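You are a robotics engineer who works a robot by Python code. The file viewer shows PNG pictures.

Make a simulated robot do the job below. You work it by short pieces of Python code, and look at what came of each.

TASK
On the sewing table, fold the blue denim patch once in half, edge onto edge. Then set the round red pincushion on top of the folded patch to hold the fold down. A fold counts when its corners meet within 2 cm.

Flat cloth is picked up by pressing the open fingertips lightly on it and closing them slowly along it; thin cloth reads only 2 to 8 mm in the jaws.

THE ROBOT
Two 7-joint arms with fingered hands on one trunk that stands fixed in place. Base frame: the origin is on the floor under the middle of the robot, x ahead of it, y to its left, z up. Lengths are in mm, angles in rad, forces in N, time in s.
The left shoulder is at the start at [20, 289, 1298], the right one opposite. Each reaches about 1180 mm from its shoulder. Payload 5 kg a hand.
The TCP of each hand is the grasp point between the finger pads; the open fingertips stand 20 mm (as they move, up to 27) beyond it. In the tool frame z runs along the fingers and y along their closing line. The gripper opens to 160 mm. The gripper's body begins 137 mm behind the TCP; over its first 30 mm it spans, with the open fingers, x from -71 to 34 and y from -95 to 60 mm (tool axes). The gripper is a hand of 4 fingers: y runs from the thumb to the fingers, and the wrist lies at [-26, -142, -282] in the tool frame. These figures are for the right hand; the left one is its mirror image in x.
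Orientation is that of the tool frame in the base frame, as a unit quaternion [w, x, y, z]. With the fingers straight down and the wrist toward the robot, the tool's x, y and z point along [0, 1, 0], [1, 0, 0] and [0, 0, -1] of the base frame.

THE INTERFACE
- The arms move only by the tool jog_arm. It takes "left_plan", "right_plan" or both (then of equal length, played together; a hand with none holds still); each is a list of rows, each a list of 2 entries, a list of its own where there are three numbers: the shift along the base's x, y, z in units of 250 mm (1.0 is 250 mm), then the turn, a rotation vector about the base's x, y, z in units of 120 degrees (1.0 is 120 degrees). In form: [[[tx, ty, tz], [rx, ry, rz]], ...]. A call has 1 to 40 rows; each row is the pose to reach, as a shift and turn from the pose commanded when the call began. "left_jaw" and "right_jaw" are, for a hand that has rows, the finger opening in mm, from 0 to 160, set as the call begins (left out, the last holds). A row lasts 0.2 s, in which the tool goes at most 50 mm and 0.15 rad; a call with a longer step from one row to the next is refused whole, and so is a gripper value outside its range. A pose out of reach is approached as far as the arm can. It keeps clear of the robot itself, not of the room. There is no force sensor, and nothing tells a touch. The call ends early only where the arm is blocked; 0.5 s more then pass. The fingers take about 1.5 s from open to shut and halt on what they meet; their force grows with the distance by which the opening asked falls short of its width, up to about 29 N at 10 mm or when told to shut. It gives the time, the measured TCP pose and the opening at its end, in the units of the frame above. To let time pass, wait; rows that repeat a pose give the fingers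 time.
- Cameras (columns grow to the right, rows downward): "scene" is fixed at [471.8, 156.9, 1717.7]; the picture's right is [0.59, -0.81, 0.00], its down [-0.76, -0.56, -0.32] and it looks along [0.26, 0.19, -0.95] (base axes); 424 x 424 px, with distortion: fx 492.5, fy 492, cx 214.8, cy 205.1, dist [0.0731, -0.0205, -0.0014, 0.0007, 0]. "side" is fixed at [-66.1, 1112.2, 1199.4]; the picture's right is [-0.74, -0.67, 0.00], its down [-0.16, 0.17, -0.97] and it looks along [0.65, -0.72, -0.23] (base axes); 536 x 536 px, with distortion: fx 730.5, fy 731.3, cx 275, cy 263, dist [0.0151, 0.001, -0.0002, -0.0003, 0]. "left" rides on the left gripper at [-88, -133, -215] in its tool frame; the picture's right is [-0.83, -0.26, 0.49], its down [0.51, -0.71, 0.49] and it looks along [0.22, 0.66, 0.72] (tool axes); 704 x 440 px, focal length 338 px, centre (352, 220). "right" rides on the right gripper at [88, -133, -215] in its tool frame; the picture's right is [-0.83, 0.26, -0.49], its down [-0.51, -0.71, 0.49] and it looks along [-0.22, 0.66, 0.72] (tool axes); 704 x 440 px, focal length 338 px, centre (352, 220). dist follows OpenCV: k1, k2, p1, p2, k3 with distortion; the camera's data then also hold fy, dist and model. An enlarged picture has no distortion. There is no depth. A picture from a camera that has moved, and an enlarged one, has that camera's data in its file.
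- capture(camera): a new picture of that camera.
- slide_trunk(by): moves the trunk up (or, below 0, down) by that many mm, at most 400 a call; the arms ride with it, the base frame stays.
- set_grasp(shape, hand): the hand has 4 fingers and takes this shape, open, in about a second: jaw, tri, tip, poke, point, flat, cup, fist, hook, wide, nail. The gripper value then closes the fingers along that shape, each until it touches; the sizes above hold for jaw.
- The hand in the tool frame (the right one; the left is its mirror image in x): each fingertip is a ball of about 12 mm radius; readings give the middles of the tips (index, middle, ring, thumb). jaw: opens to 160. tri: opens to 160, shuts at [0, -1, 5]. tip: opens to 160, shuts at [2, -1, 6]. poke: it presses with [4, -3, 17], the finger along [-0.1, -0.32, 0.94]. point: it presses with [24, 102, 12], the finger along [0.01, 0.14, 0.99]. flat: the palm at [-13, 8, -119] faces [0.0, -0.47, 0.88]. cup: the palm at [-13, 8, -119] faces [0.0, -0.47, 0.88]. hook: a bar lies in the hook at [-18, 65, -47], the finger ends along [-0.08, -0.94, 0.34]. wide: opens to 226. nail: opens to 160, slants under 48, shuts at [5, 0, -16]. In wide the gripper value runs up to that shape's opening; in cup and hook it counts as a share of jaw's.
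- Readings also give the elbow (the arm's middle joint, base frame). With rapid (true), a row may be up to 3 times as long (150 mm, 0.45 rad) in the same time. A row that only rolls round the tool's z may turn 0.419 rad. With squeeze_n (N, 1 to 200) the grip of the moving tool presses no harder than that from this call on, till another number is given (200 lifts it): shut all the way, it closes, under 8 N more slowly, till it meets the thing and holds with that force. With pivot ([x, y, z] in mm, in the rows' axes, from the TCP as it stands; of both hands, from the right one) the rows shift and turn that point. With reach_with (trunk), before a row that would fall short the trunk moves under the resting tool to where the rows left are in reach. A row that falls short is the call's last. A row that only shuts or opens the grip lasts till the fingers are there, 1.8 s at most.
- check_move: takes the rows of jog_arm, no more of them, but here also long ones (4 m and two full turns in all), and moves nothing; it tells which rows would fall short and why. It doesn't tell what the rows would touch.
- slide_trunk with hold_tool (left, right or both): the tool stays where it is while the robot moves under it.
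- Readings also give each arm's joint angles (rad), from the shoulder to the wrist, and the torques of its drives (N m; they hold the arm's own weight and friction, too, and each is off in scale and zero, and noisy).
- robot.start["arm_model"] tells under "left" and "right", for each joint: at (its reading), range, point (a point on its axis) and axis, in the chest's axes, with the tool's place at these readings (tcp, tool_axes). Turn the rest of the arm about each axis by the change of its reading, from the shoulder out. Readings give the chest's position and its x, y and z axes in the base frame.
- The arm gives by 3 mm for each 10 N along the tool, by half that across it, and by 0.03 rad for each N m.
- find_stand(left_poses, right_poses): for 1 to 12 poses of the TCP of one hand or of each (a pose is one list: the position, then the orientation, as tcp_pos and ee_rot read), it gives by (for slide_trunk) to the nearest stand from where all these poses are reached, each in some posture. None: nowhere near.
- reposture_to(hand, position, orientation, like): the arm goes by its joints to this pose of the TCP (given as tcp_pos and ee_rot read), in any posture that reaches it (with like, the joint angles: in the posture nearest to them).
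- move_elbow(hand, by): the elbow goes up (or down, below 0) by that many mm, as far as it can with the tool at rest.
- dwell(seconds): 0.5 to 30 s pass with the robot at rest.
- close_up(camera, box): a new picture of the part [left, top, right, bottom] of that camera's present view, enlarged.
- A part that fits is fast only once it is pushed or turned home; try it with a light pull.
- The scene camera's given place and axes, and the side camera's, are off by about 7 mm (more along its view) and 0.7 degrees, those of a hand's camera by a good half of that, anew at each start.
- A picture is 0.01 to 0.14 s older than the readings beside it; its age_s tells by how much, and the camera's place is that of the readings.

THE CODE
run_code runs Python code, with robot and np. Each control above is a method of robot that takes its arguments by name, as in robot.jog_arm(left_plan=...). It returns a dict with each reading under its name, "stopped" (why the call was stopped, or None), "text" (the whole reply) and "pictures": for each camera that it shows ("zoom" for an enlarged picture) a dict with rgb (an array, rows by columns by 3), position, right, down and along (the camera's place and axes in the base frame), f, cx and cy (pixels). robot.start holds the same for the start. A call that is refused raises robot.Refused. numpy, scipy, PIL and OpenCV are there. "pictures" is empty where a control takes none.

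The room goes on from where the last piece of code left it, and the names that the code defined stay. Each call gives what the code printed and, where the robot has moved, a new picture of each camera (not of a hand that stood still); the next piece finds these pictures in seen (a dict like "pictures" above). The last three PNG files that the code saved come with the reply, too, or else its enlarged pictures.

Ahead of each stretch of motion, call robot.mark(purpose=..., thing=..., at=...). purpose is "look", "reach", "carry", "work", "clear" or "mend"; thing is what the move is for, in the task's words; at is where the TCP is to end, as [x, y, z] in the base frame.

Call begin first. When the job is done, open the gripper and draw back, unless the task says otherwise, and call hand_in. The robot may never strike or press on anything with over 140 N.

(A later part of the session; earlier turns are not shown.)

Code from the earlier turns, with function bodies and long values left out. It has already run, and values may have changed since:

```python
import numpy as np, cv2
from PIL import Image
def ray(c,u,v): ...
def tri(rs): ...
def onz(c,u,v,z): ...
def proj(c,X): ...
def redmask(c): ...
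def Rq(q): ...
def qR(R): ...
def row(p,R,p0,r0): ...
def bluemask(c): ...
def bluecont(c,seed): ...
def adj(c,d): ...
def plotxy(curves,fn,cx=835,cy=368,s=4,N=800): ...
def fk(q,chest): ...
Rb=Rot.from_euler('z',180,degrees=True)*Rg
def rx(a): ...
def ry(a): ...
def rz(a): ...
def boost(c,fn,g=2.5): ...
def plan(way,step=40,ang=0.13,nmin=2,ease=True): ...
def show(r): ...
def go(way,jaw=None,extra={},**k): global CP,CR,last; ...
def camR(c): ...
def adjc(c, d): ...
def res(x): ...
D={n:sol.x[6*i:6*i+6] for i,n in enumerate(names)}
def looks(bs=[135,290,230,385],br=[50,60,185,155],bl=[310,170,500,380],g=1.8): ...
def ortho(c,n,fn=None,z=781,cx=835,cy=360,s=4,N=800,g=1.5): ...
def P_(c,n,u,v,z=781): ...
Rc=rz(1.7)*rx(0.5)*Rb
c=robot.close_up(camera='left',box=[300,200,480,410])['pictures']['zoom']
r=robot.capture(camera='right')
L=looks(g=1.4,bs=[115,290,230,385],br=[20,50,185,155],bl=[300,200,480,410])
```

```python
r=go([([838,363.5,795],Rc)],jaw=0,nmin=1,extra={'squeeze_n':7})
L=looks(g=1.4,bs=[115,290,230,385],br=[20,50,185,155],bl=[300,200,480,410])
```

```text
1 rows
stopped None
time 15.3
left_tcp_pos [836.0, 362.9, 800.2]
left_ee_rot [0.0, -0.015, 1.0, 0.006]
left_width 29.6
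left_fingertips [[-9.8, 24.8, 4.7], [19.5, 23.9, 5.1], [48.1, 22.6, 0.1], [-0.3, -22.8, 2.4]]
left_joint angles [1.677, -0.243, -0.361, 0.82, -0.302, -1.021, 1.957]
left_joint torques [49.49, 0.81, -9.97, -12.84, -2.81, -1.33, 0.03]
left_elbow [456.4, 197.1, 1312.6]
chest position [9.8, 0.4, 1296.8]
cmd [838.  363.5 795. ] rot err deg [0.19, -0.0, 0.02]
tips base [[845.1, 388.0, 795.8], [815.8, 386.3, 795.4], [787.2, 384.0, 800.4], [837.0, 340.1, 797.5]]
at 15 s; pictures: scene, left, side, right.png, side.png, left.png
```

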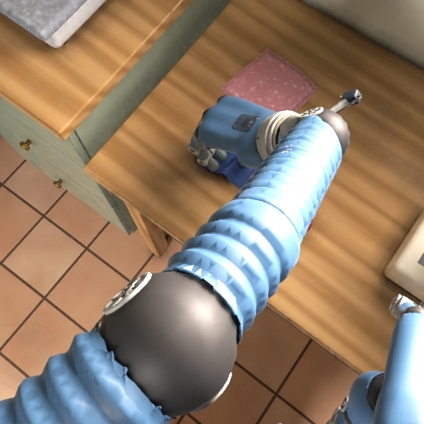

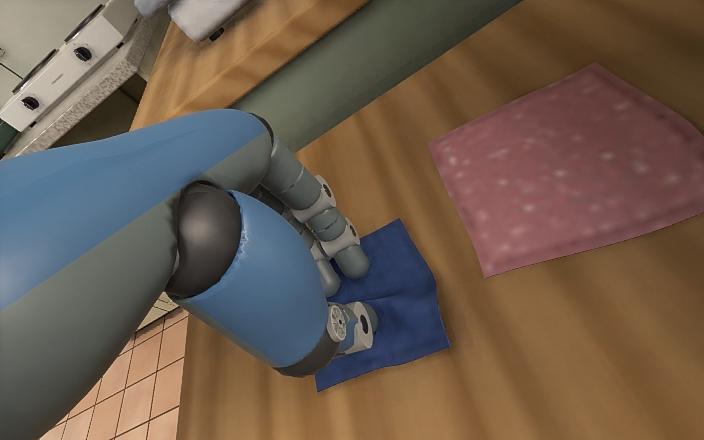

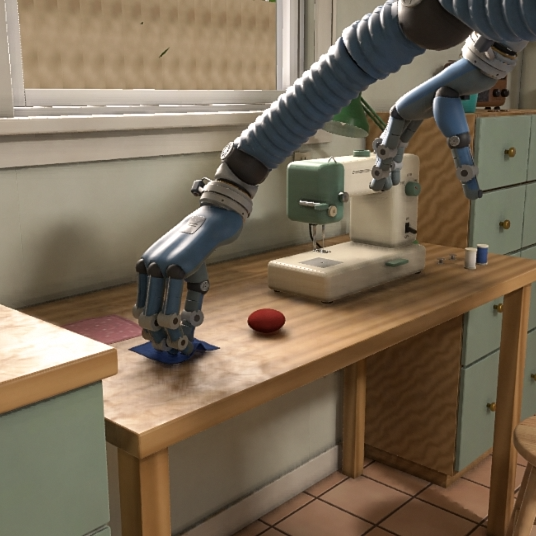

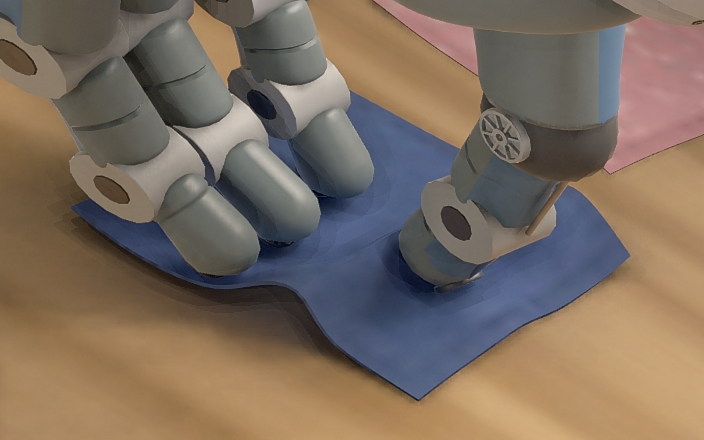

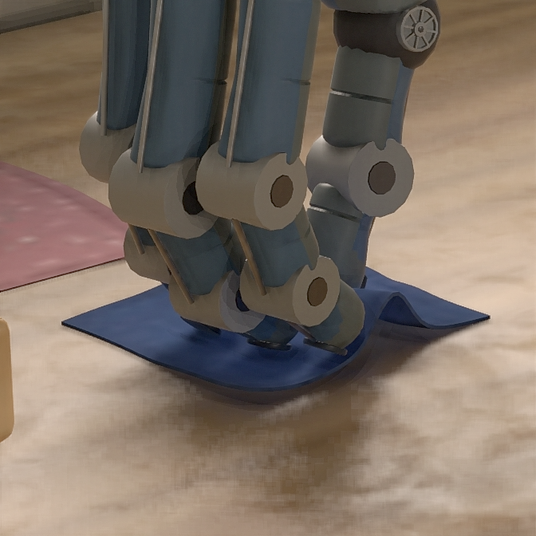

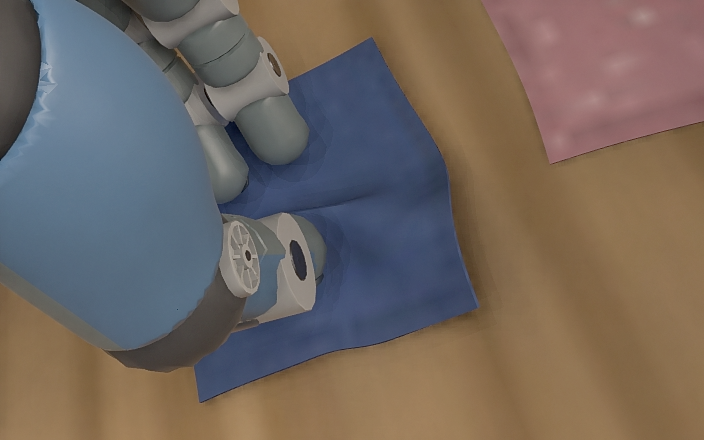

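```python
r=go([([838,363.5,795],Rc)],jaw=0,nmin=1,extra={'squeeze_n':14})
import time;time.sleep(1.0)
robot.capture(camera='right')
L=looks(g=1.4,bs=[115,290,230,385],br=[20,50,185,155],bl=[300,200,480,410])
```

```text
1 rows
stopped None
time 16.3
left_tcp_pos [834.9, 363.7, 798.6]
left_ee_rot [0.0, -0.015, 1.0, 0.006]
left_width 21.6
left_fingertips [[-10.3, 19.3, 5.1], [18.0, 18.6, 4.0], [48.1, 19.8, -0.3], [-1.0, -12.0, 1.1]]
left_joint angles [1.676, -0.243, -0.363, 0.82, -0.304, -1.021, 1.958]
left_joint torques [50.57, -0.25, -10.12, -13.96, -2.45, -1.16, 0.04]
left_elbow [458.6, 192.7, 1311.0]
chest position [9.9, 0.6, 1296.8]
cmd [838.  363.5 795. ] rot err deg [0.19, -0.0, 0.02]
tips base [[844.6, 383.4, 793.7], [816.3, 381.8, 794.8], [786.2, 382.0, 799.1], [836.3, 351.7, 797.4]]
at 16 s; pictures: scene, left, side, right.png, side.png, left.png
```

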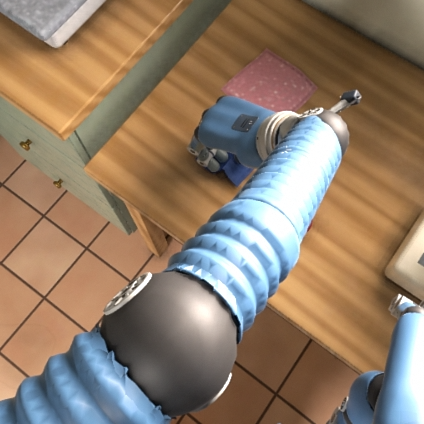

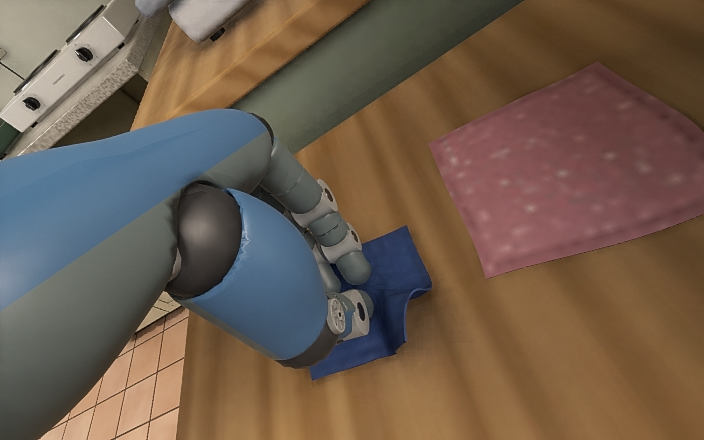

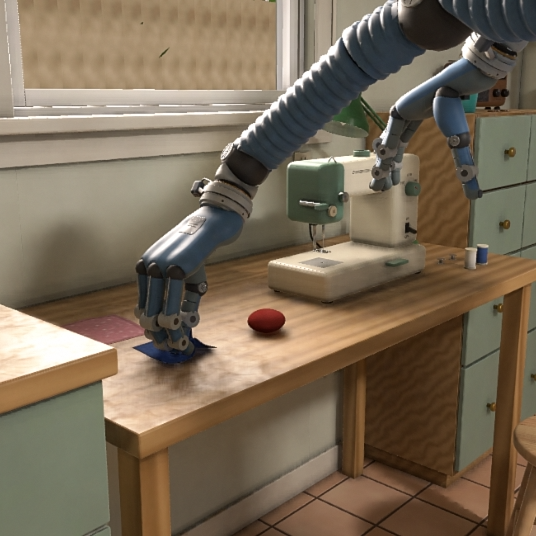

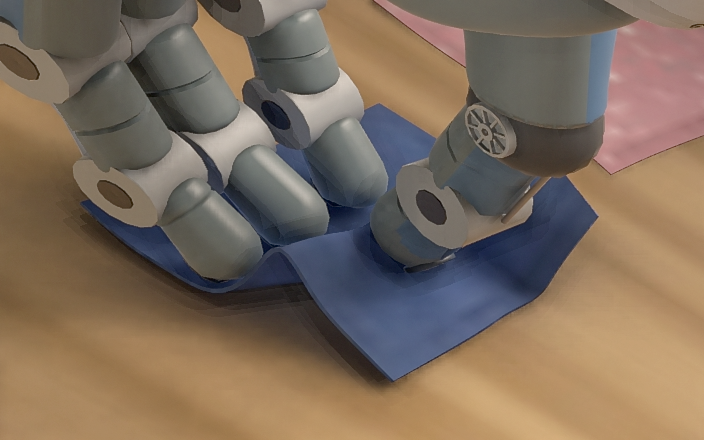

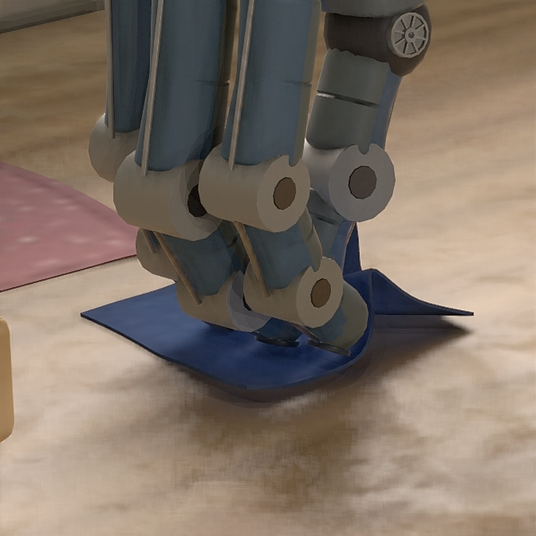

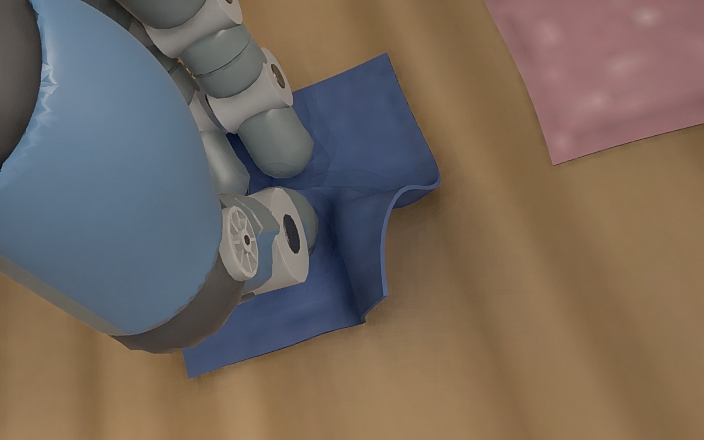

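```python
c=robot.close_up(camera='right',box=[75,80,170,145])['pictures']['zoom'];boost(c,'a.png',2)
c=robot.close_up(camera='left',box=[320,250,440,370])['pictures']['zoom'];boost(c,'b.png',2.5)
c=robot.close_up(camera='scene',box=[185,120,265,200])['pictures']['zoom'];boost(c,'c.png',1.7)
```

```text
at 16 s; pictures: a.png, b.png, c.png
```

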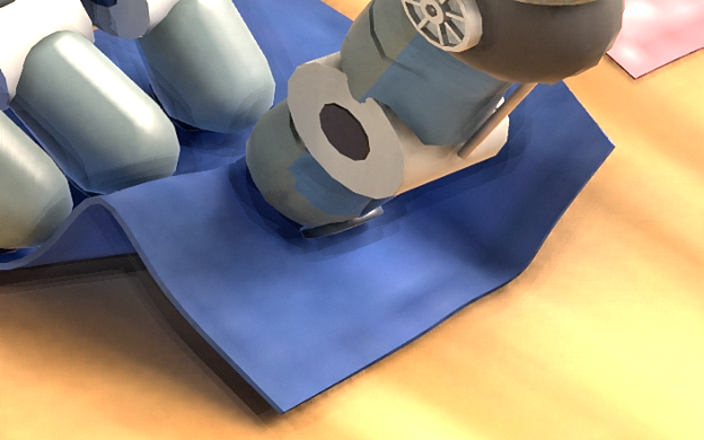

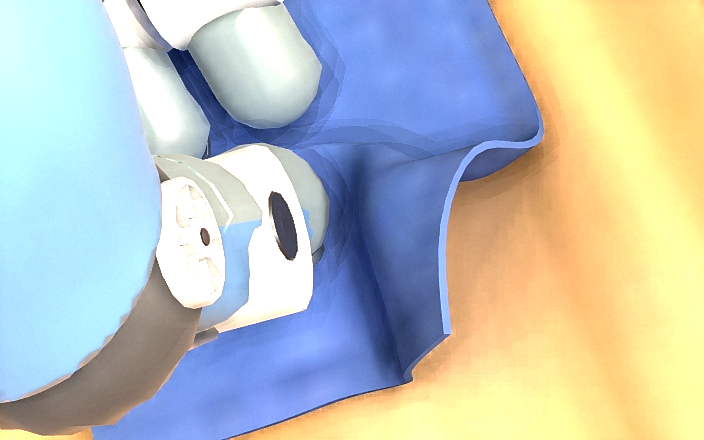

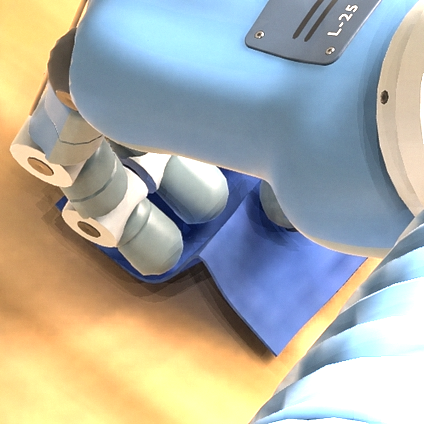

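```python
cr=adjc(robot.close_up(camera='right',box=[75,80,170,145])['pictures']['zoom'],D['right'])
cl=adjc(robot.close_up(camera='left',box=[320,250,440,370])['pictures']['zoom'],D['left'])
cs=adjc(robot.close_up(camera='scene',box=[185,120,265,200])['pictures']['zoom'],D['scene'])
cd=adjc(L['side'],D['side'])
print('near crest',tri([ray(cr,101,198),ray(cs,201,259),ray(cd,372,270)]))
def plane(c,a,b):
    p,d1=ray(c,*a);_,d2=ray(c,*b);n=np.cross(d1,d2);return n/np.linalg.norm(n),p
n1,p1=plane(cr,(140,186),(240,159));n2,p2=plane(cs,(210,252),(252,186));n3,p3=plane(cl,(300,146),(390,144))
for x in(800,820,836,850):
    for nm,(na,pa,nb,pb) in {'r-s':(n1,p1,n2,p2),'r-l':(n1,p1,n3,p3)}.items():
        print(nm,np.linalg.solve(np.array([na,nb,[1,0,0]]),[na@pa,nb@pb,x]))
print('FR',tri([ray(cr,614,147),ray(cl,450,333)]),'kink',tri([ray(cr,518,279),ray(cl,412,380)]))
print('NR',tri([ray(cr,282,411),ray(cs,276,356),ray(cd,474,313)]))
print('FL',tri([ray(adjc(L['left'],D['left']),388,54),ray(cd,80,314)]))
```

```text
near crest (array([788.1, 362.2, 810.3]), [0.3, 0.4, 0.2])
r-s [800.  362.5 806.3]
r-l [800.  391.4 773.7]
r-s [820.  366.9 793.8]
r-l [820.  379.  780.1]
r-s [836.  370.4 783.8]
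r-l [836.  369.1 785.3]
r-s [850.  373.4 775. ]
r-l [850.  360.4 789.8]
FR (array([869.2, 304.9, 816.9]), [0.5, 0.5]) kink (array([849. , 312.7, 781.9]), [0.4, 0.4])
NR (array([781.4, 320.8, 785. ]), [0.5, 0.6, 0.2])
FL (array([893.6, 407.5, 780. ]), [1.8, 1.8])
at 16 s; pictures: 080_zoom.png, 081_zoom.png, 082_zoom.png
```

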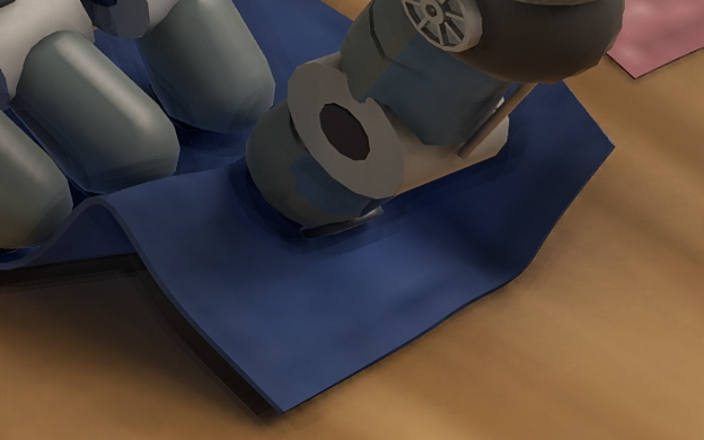

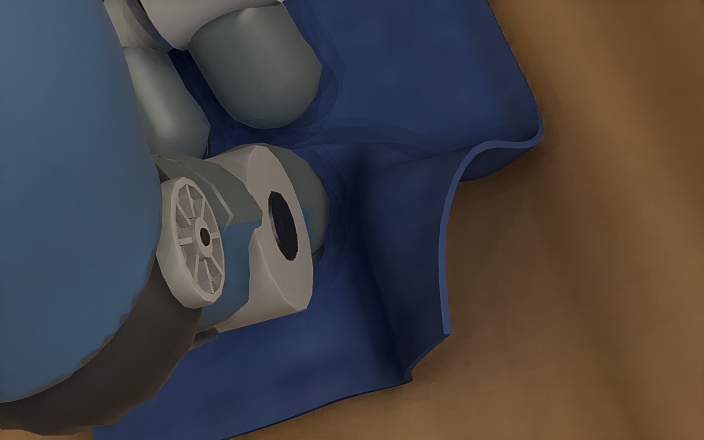

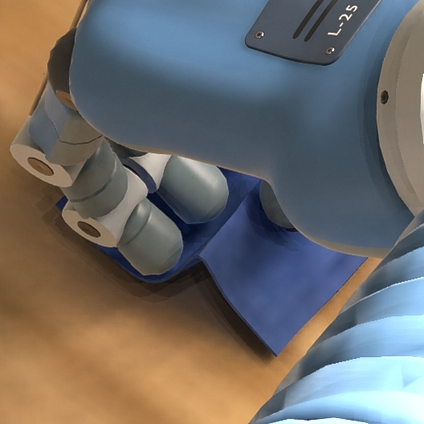

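```python
import os
print(sorted(os.listdir('.')))
cR=adjc(L['right'],D['right']);cS=adjc(L['side'],D['side']);cL=adjc(L['left'],D['left'])
def onx(c,u,v,x):
    p,d=ray(c,u,v);return p+d*(x-p[0])/d[0]
print('state30 crest',tri([ray(cR,287,286),ray(cS,396,293)]),'bend',tri([ray(cR,337,351),ray(cS,425,327)]),'NR',tri([ray(cR,419,400),ray(cS,490,318)]),'NL',tri([ray(cR,71,208),ray(cS,248,388)]))
print('now NL',tri([ray(cR,80,202),ray(cS,246,388)]))
for nm,(c,pp) in {'right':(cR,[(80,202),(110,232),(150,262),(190,286),(215,292),(245,281),(262,258),(276,249),(292,262),(310,292),(335,325),(365,353),(393,380)])}.items():
    for x in(783,):
        Q=np.array([onx(c,u,v,x) for u,v in pp]);print(Q,np.r_[0,np.cumsum(np.linalg.norm(np.diff(Q,axis=0),axis=1))])
c=robot.close_up(camera='side',box=[130,320,220,380])['pictures']['zoom'];boost(c,'a.png',3)
c=robot.close_up(camera='right',box=[30,85,147,150])['pictures']['zoom'];boost(c,'b.png',2.2)
```

```text
['.link', '.mark', '.new', '.shown', 'a.png', 'b.png', 'c.png', 'left.png', 'now.json', 'o.png', 'pics', 'printed.txt', 'right.png', 'side.png']
state30 crest (array([782.7, 356.4, 801.6]), [0.0, 0.0]) bend (array([783.4, 341. , 783.6]), [1.5, 1.5]) NR (array([782.7, 311.7, 780.4]), [0.2, 0.2]) NL (array([778.9, 426. , 786.4]), [1.1, 1.1])
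now NL (array([781.6, 425.5, 786.3]), [0.1, 0.1])
[[783.  427.  784.1]
 [783.  418.4 777.3]
 [783.  405.8 773.2]
 [783.  392.4 772.4]
 [783.  383.4 776.7]
 [783.  371.7 791.5]
 [783.  364.4 808. ]
 [783.  359.1 816.4]
 [783.  354.  814.5]
 [783.  348.7 804.7]
 [783.  340.9 795.1]
 [783.  330.8 789.3]
 [783.  321.1 783.2]] [  0.   11.   24.3  37.6  47.6  66.5  84.6  94.5  99.9 111.  123.4 135.1
 146.5]
at 16 s; pictures: a.png, b.png
```

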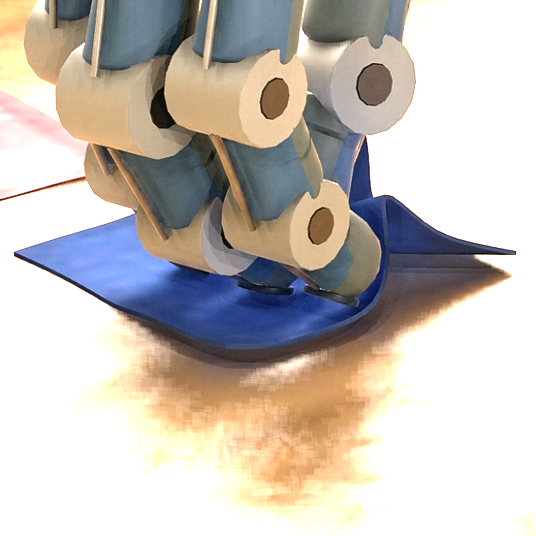

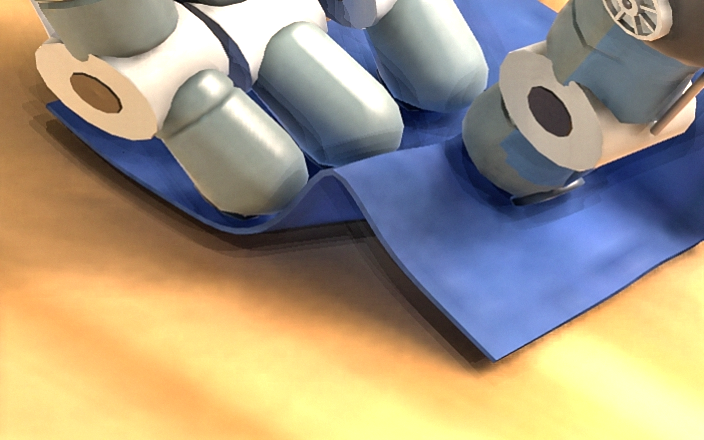

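```python
cb=adjc(robot.close_up(camera='right',box=[30,85,147,150])['pictures']['zoom'],D['right'])
ca=adjc(robot.close_up(camera='side',box=[130,320,220,380])['pictures']['zoom'],D['side'])
print('left edge',[onz(ca,u,v,781).round(1).tolist() for u,v in[(15,255),(60,281),(110,307),(150,325),(185,339)]])
def big(c,fn,box,k=3,g=2.2):
    l,t,r_,b=box;a=((c['rgb'][t:b,l:r_]/255.)**(1/g)*255).astype(np.uint8)
    Image.fromarray(cv2.resize(a,None,fx=k,fy=k,interpolation=cv2.INTER_CUBIC)).save(fn)
big(cb,'a.png',(30,90,520,380),2)
big(ca,'b.png',(0,170,536,380),2)
cl2=adjc(robot.close_up(camera='left',box=[345,215,462,375])['pictures']['zoom'],D['left'])
big(cl2,'c.png',(170,0,540,440),2)
```

```text
left edge [[892.2, 409.9, 781.0], [865.9, 414.6, 781.0], [839.4, 418.1, 781.0], [820.5, 419.5, 781.0], [805.3, 419.9, 781.0]]
at 16 s; pictures: a.png, b.png, c.png
```

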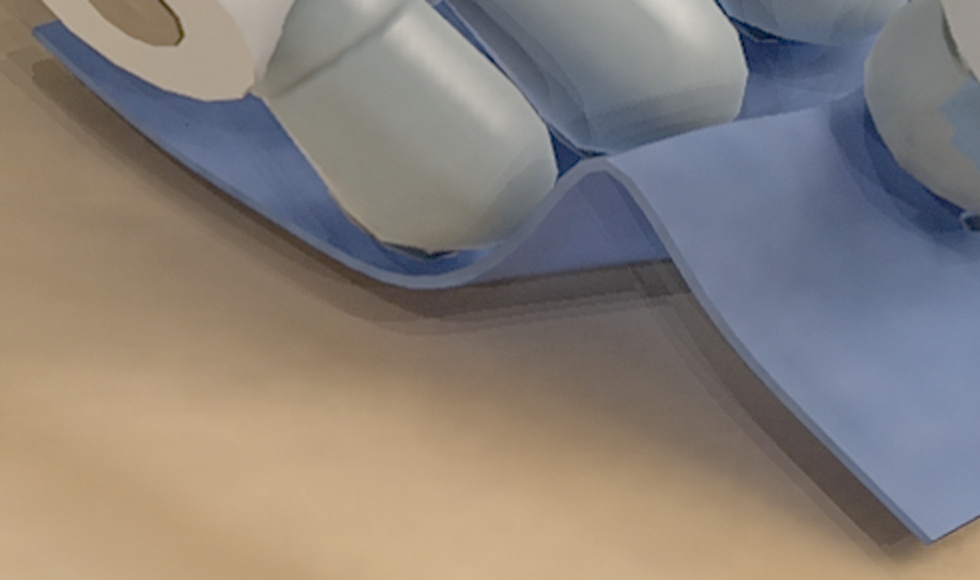

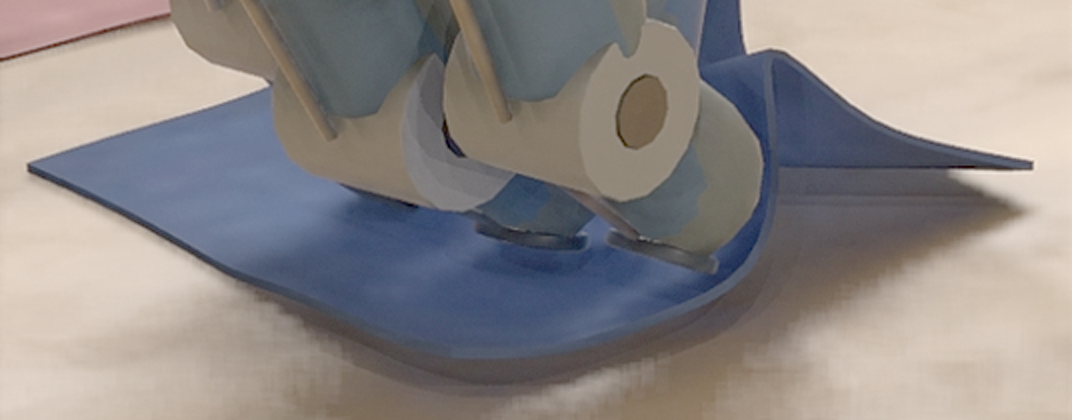

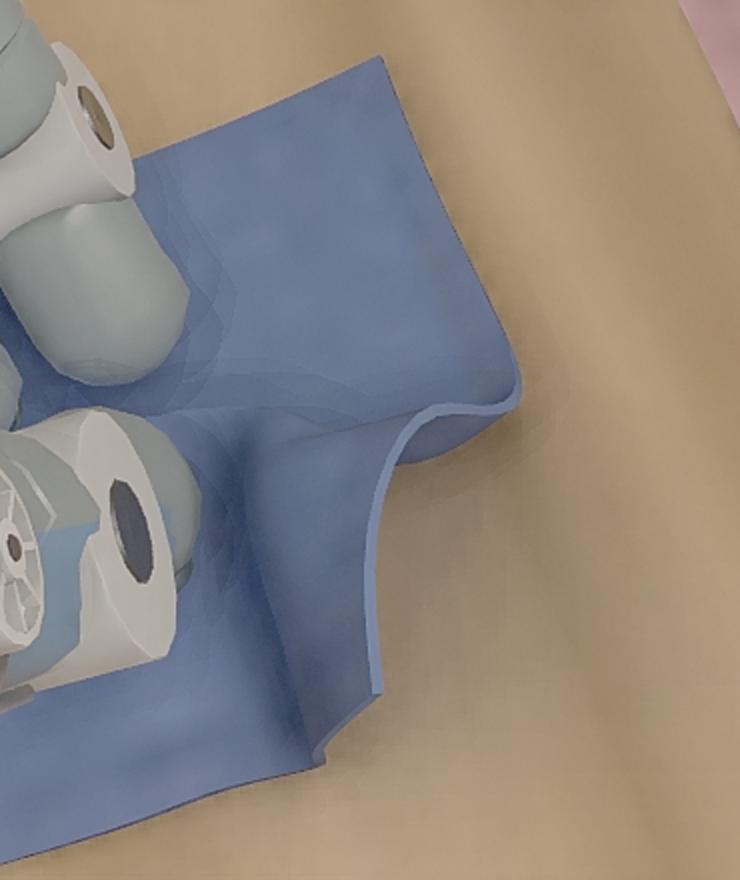

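```python
robot.mark(purpose='mend',thing='blue denim patch',at=[838,363.5,812])
r=go([([838,363.5,812],Rc)],jaw=26,step=7)
time.sleep(1.0);robot.capture(camera='right')
L=looks(g=1.4,bs=[115,290,230,385],br=[20,50,185,155],bl=[300,200,480,410])
```

```text
3 rows
stopped None
time 17.4
left_tcp_pos [835.4, 361.1, 814.9]
left_ee_rot [-0.001, -0.015, 1.0, 0.006]
left_width 25.3
left_fingertips [[-10.2, 25.1, 5.9], [19.2, 24.8, 6.7], [48.5, 26.6, -0.2], [-0.1, -26.2, 5.0]]
left_joint angles [1.71, -0.25, -0.36, 0.852, -0.298, -1.019, 1.948]
left_joint torques [52.41, -0.53, -10.93, -14.35, -2.99, -1.36, 0.12]
left_elbow [456.1, 188.7, 1328.3]
chest position [11.8, 1.0, 1297.5]
cmd [838.  363.5 812. ] rot err deg [0.19, 0.11, 0.02]
tips base [[844.8, 386.6, 809.3], [815.5, 385.4, 808.5], [786.1, 386.2, 815.5], [836.3, 335.0, 809.6]]
at 17 s; pictures: scene, left, side, right.png, side.png, left.png
```

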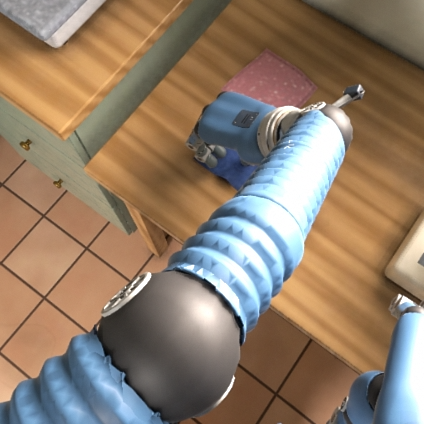

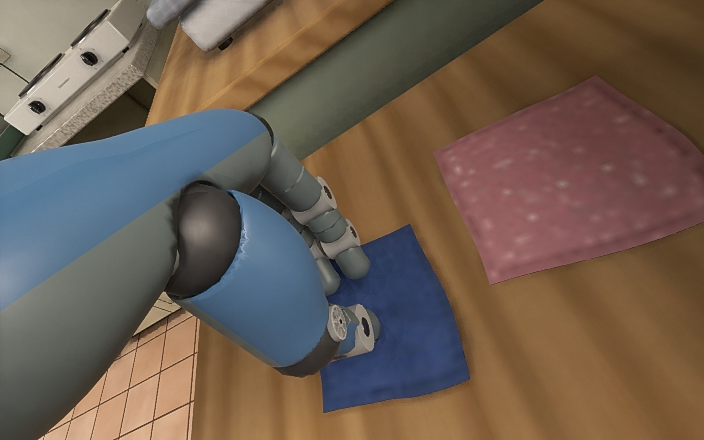

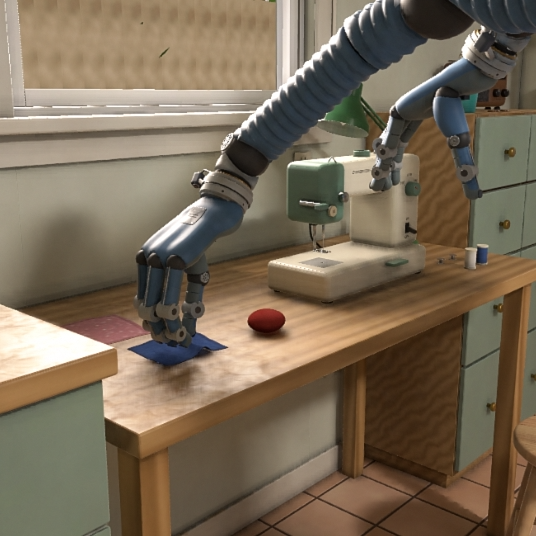

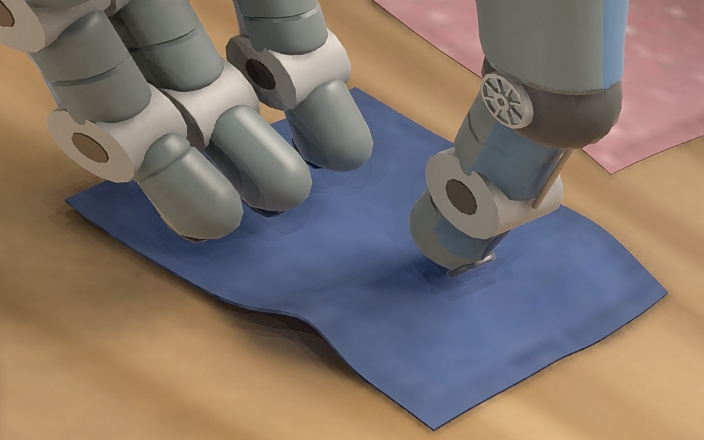

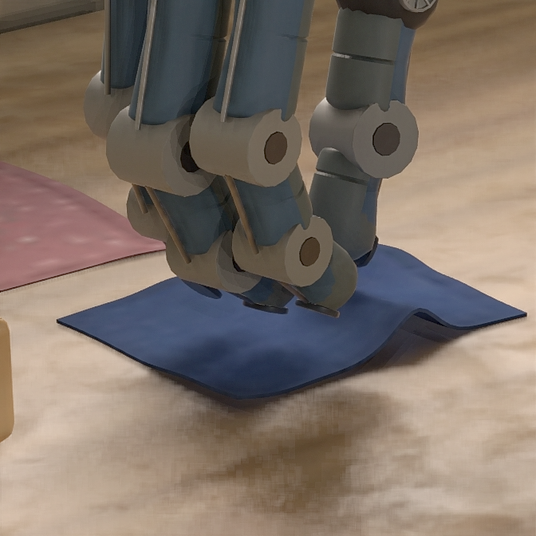

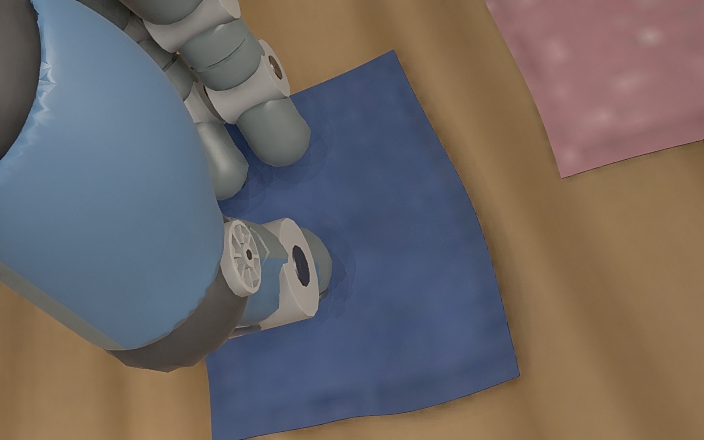

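```python
cR=adjc(L['right'],D['right']);cS=adjc(L['side'],D['side']);cL=adjc(L['left'],D['left']);cF=adjc(seen['left'],D['left'])
print('NL',tri([ray(cR,66,201),ray(cS,243,396)]),'NR',tri([ray(cR,433,430),ray(cS,527,313),ray(cF,323,412)]))
print('FR',tri([ray(cR,667,293),ray(cL,520,376)]),'FL',tri([ray(cS,56,320),ray(cL,395,50)]))
print('crest',tri([ray(cR,297,316),ray(cS,420,310)]),'bend',tri([ray(cR,358,372),ray(cS,455,325)]))
c=robot.close_up(camera='left',box=[300,200,500,425])['pictures']['zoom']
ortho(c,'left','a.png');ortho(L['right'],'right','b.png')
c=robot.close_up(camera='side',box=[125,320,232,380])['pictures']['zoom'];big(c,'c.png',(0,100,536,400),2)
```

```text
NL (array([779.9, 428.5, 785. ]), [0.3, 0.3]) NR (array([774.4, 300.6, 781.4]), [0.1, 0.3, 0.3])
FR (array([886.9, 284.2, 780.3]), [0.3, 0.3]) FL (array([895.3, 418.3, 780.6]), [0.6, 0.6])
crest (array([778.1, 350. , 795. ]), [0.5, 0.5]) bend (array([779.7, 330.8, 783.1]), [0.7, 0.7])
at 17 s; pictures: a.png, b.png, c.png
```

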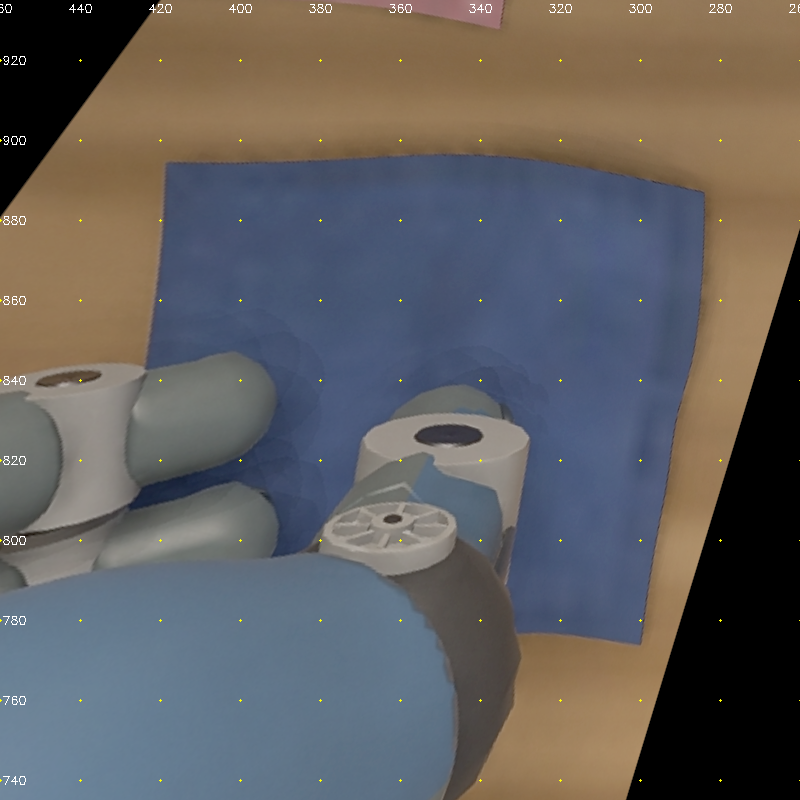

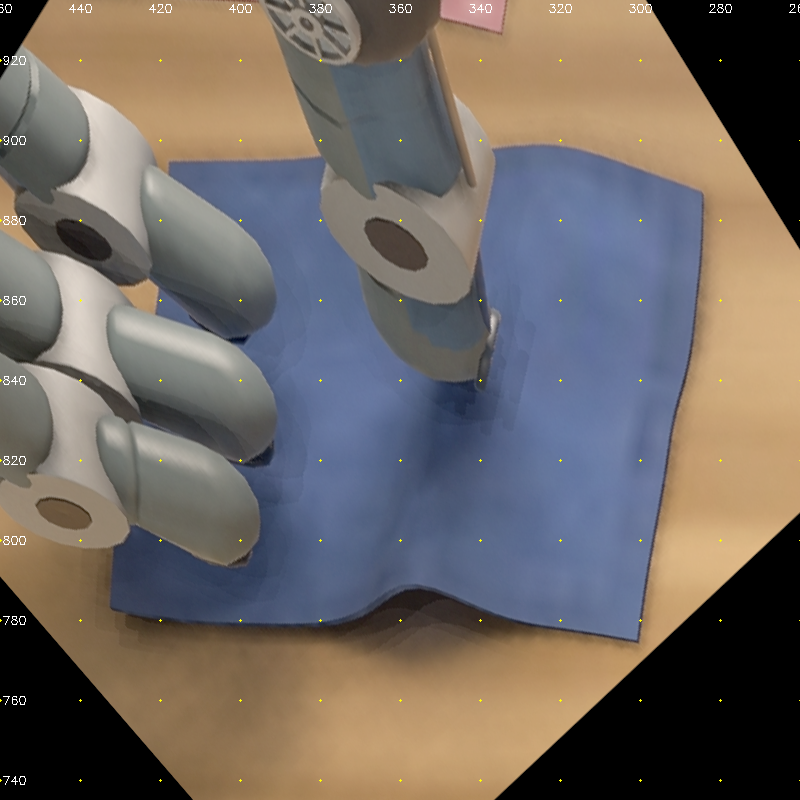

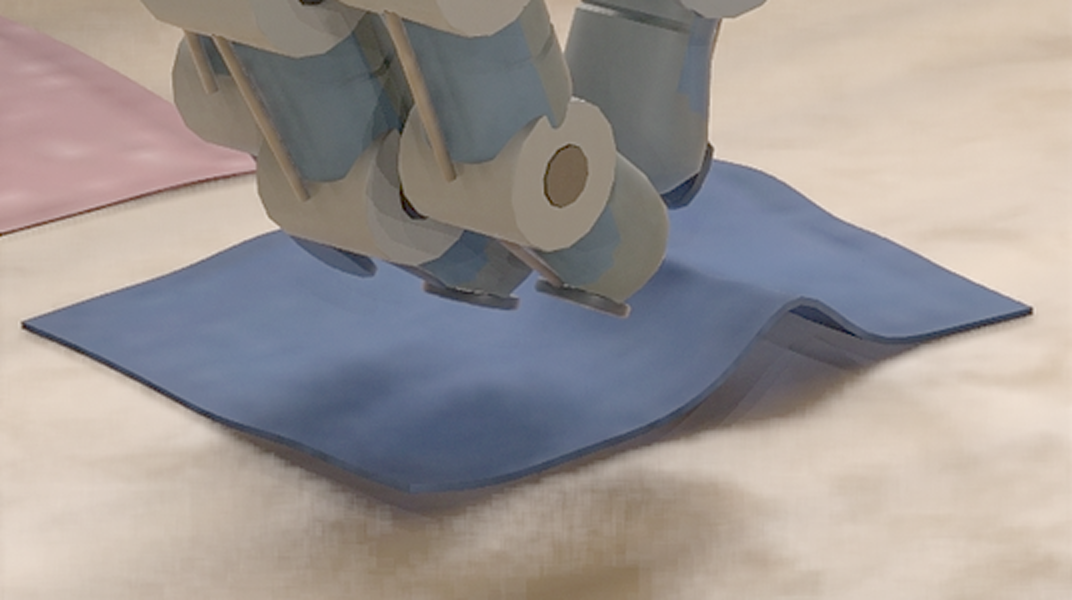

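```python
FLp=onz(cl2,170+380/2,58/2,781)
for p in[(470,255),(505,330),(520,385),(480,438),(440,458),(400,463)]:
    q=onz(cl2,170+p[0]/2,p[1]/2,781);print(p,q,np.linalg.norm(q-FLp).round(1))
# near edge now, from two views
cS2=adjc(c,D['side'])
sp=np.array([(410,488),(455,485),(500,476),(550,463),(600,446),(650,424),(690,398),(720,370),(750,338),(775,314),(803,299),(830,307),(850,322),(870,334),(900,339),(930,335),(960,327),(1000,316),(1032,308)],float)
sp=np.c_[sp[:,0]/2,100+sp[:,1]/2]
c2=robot.close_up(camera='right',box=[30,90,147,155])['pictures']['zoom'];cR2=adjc(c2,D['right'])
big(c2,'a.png',(0,40,704,440),1)
m=bluemask(c2);lo=np.array([(u,np.nonzero(m[:,u])[0].max()-3) for u in range(m.shape[1]) if m[:,u].any()],float)
out=[]
for u,v in sp:
    p,d=ray(cS2,u,v);xs=np.arange(765,795,0.1);Q=p+np.outer((xs-p[0])/d[0],d)
    uv=np.array([proj(cR2,q) for q in Q]);e=uv[:,1]-np.interp(uv[:,0],lo[:,0],lo[:,1]);out.append(Q[np.argmin(abs(e))])
out=np.array(out);s=np.r_[0,np.cumsum(np.linalg.norm(np.diff(out,axis=0),axis=1))]
print(np.c_[out,s,s[-1]-s])
```

```text
(470, 255) [892.2 367.8 781. ] 37.8
(505, 330) [892.2 355.1 781. ] 50.5
(520, 385) [891.  346.9 781. ] 58.7
(480, 438) [883.3 342.7 781. ] 63.6
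(440, 458) [877.3 342.6 781. ] 64.7
(400, 463) [872.  344.5 781. ] 64.4
[[781.2 429.8 784.5   0.  171.9]
 [780.3 421.5 782.9   8.4 163.4]
 [779.7 412.9 782.1  17.1 154.7]
 [779.2 403.  781.6  27.  144.9]
 [778.9 392.9 781.6  37.2 134.7]
 [778.1 383.  782.8  47.2 124.7]
 [776.7 375.6 785.5  55.1 116.7]
 [774.  371.4 789.8  61.7 110.2]
 [770.4 368.1 795.2  69.  102.8]
 [768.  364.7 798.9  74.6  97.3]
 [779.8 347.9 794.1  95.7  76.2]
 [779.6 342.2 791.3 102.1  69.8]
 [779.4 338.  787.6 107.6  64.2]
 [779.3 333.7 784.4 113.   58.8]
 [779.  327.3 781.8 119.9  51.9]
 [778.7 320.7 780.8 126.6  45.3]
 [790.7 302.5 774.4 149.3  22.5]
 [776.4 306.8 781.  165.7   6.2]
 [774.9 300.8 781.2 171.9   0. ]]
at 17 s; pictures: a.png
```

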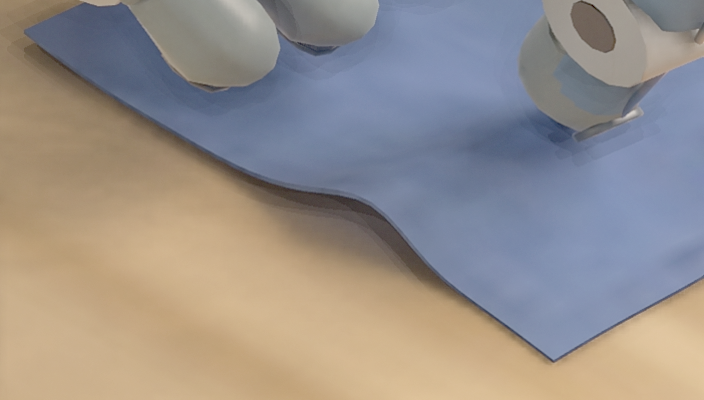

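```python
robot.mark(purpose='reach',thing='blue denim patch',at=[842,358.5,795])
Rd=rz(-4.8)*rx(1.5)*Rb
r=go([([842,358.5,809],Rd)],jaw=80,step=5,nmin=3)
L=looks(g=1.4,bs=[115,290,230,385],br=[20,50,185,155],bl=[290,190,500,430])
```

```text
3 rows
stopped None
time 18.5
left_tcp_pos [839.1, 358.2, 812.9]
left_ee_rot [0.001, 0.042, 0.999, 0.011]
left_width 79.5
left_fingertips [[-10.6, 51.8, 6.1], [19.0, 52.2, 6.1], [47.8, 52.4, 1.5], [0.4, -53.6, 5.0]]
left_joint angles [1.735, -0.276, -0.365, 0.93, -0.333, -0.915, 1.906]
left_joint torques [53.2, -0.32, -11.94, -14.55, -2.97, -1.06, 0.18]
left_elbow [452.8, 180.4, 1340.4]
chest position [11.8, 0.9, 1297.5]
cmd [842.  358.5 809. ] rot err deg [-0.24, -0.04, -0.02]
tips base [[854.0, 409.0, 808.0], [824.6, 411.9, 807.9], [795.9, 414.4, 812.5], [834.2, 304.9, 806.7]]
at 19 s; pictures: scene, left, side, right.png, side.png, left.png
```

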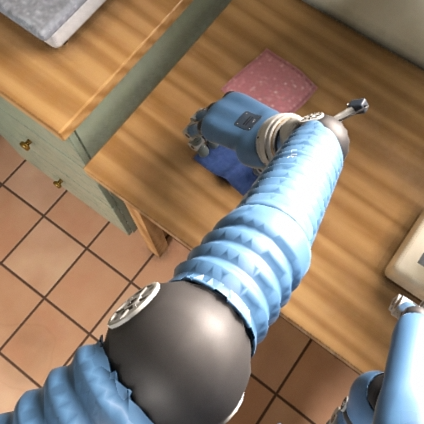

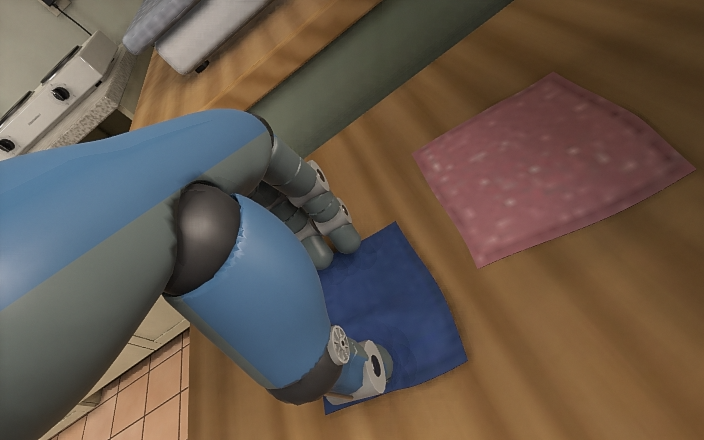

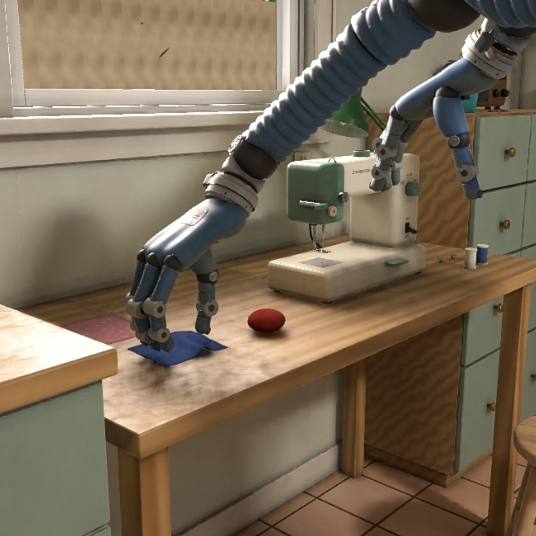

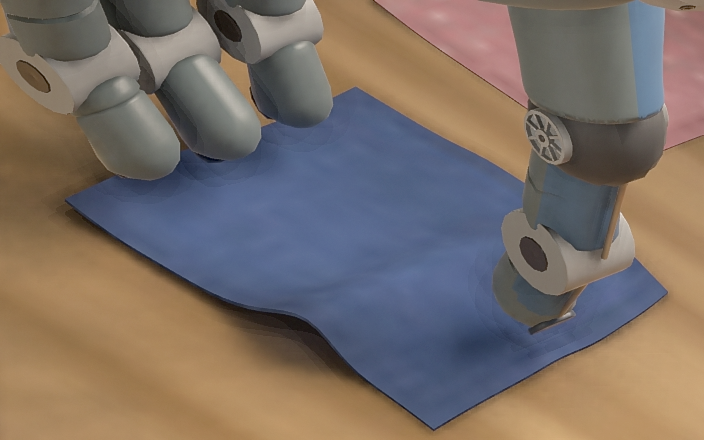

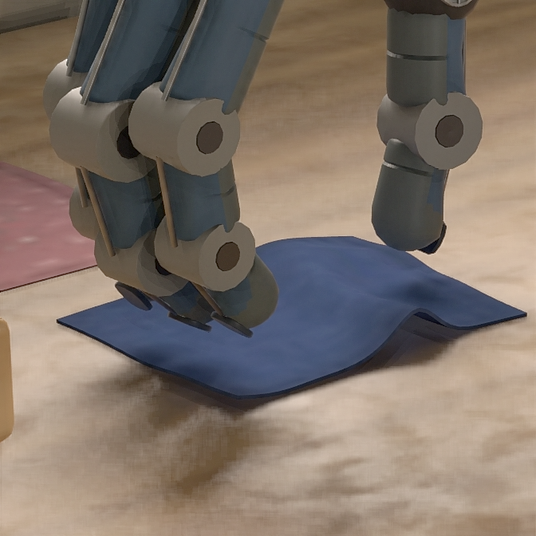

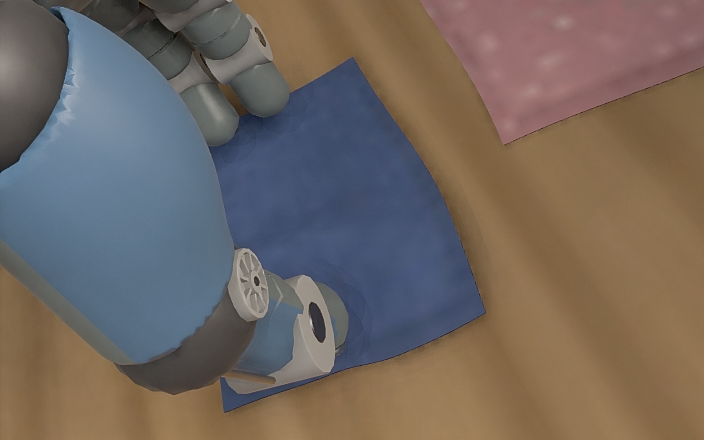

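```python
Rd=rz(-4.8)*rx(1.0)*Rb
r=go([([842,359,794],Rd)],step=5)
robot.mark(purpose='work',thing='blue denim patch',at=[842,359,794])
r=go([([842,359,794],Rd)],jaw=66,nmin=1,extra={'squeeze_n':7})
def settle():
    time.sleep(1.0);robot.capture(camera='right');robot.capture(camera='left');robot.capture(camera='side')
settle()
L=looks(g=1.4,bs=[115,290,230,385],br=[20,50,185,155],bl=[290,190,500,430])
```

```text
4 rows
stopped None
time 19.9
left_tcp_pos [839.8, 357.6, 800.9]
left_ee_rot [0.0, 0.042, 0.999, 0.003]
left_width 79.9
left_fingertips [[-10.6, 51.8, 6.1], [19.0, 52.2, 6.1], [47.8, 52.4, 1.5], [0.9, -54.8, 5.1]]
left_joint angles [1.712, -0.26, -0.36, 0.904, -0.326, -0.913, 1.895]
left_joint torques [46.73, -1.22, -9.26, -12.79, -2.28, -0.8, 0.08]
left_elbow [455.3, 186.5, 1328.6]
chest position [10.3, 0.7, 1298.0]
cmd [842. 359. 794.] rot err deg [-0.65, 0.07, -0.01]
tips base [[854.7, 408.4, 795.1], [825.2, 411.2, 795.1], [796.6, 413.8, 799.7], [834.3, 303.1, 795.5]]
1 rows
stopped None
time 20.8
left_tcp_pos [840.1, 356.2, 801.1]
left_ee_rot [0.0, 0.042, 0.999, 0.003]
left_width 70.5
left_fingertips [[-10.4, 45.2, 5.9], [19.0, 45.8, 5.9], [48.5, 46.0, 1.4], [0.3, -50.1, 5.0]]
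left_joint angles [1.714, -0.262, -0.36, 0.906, -0.326, -0.909, 1.897]
left_joint torques [47.5, 1.57, -10.25, -11.42, -2.69, -0.97, 0.11]
left_elbow [454.1, 183.7, 1328.1]
chest position [10.3, 0.4, 1298.0]
cmd [842. 359. 794.] rot err deg [-0.65, 0.07, -0.01]
tips base [[854.3, 400.4, 795.5], [825.0, 403.5, 795.5], [795.6, 406.1, 800.0], [835.6, 306.3, 795.8]]
at 21 s; pictures: scene, left, side, right.png, side.png, left.png
```

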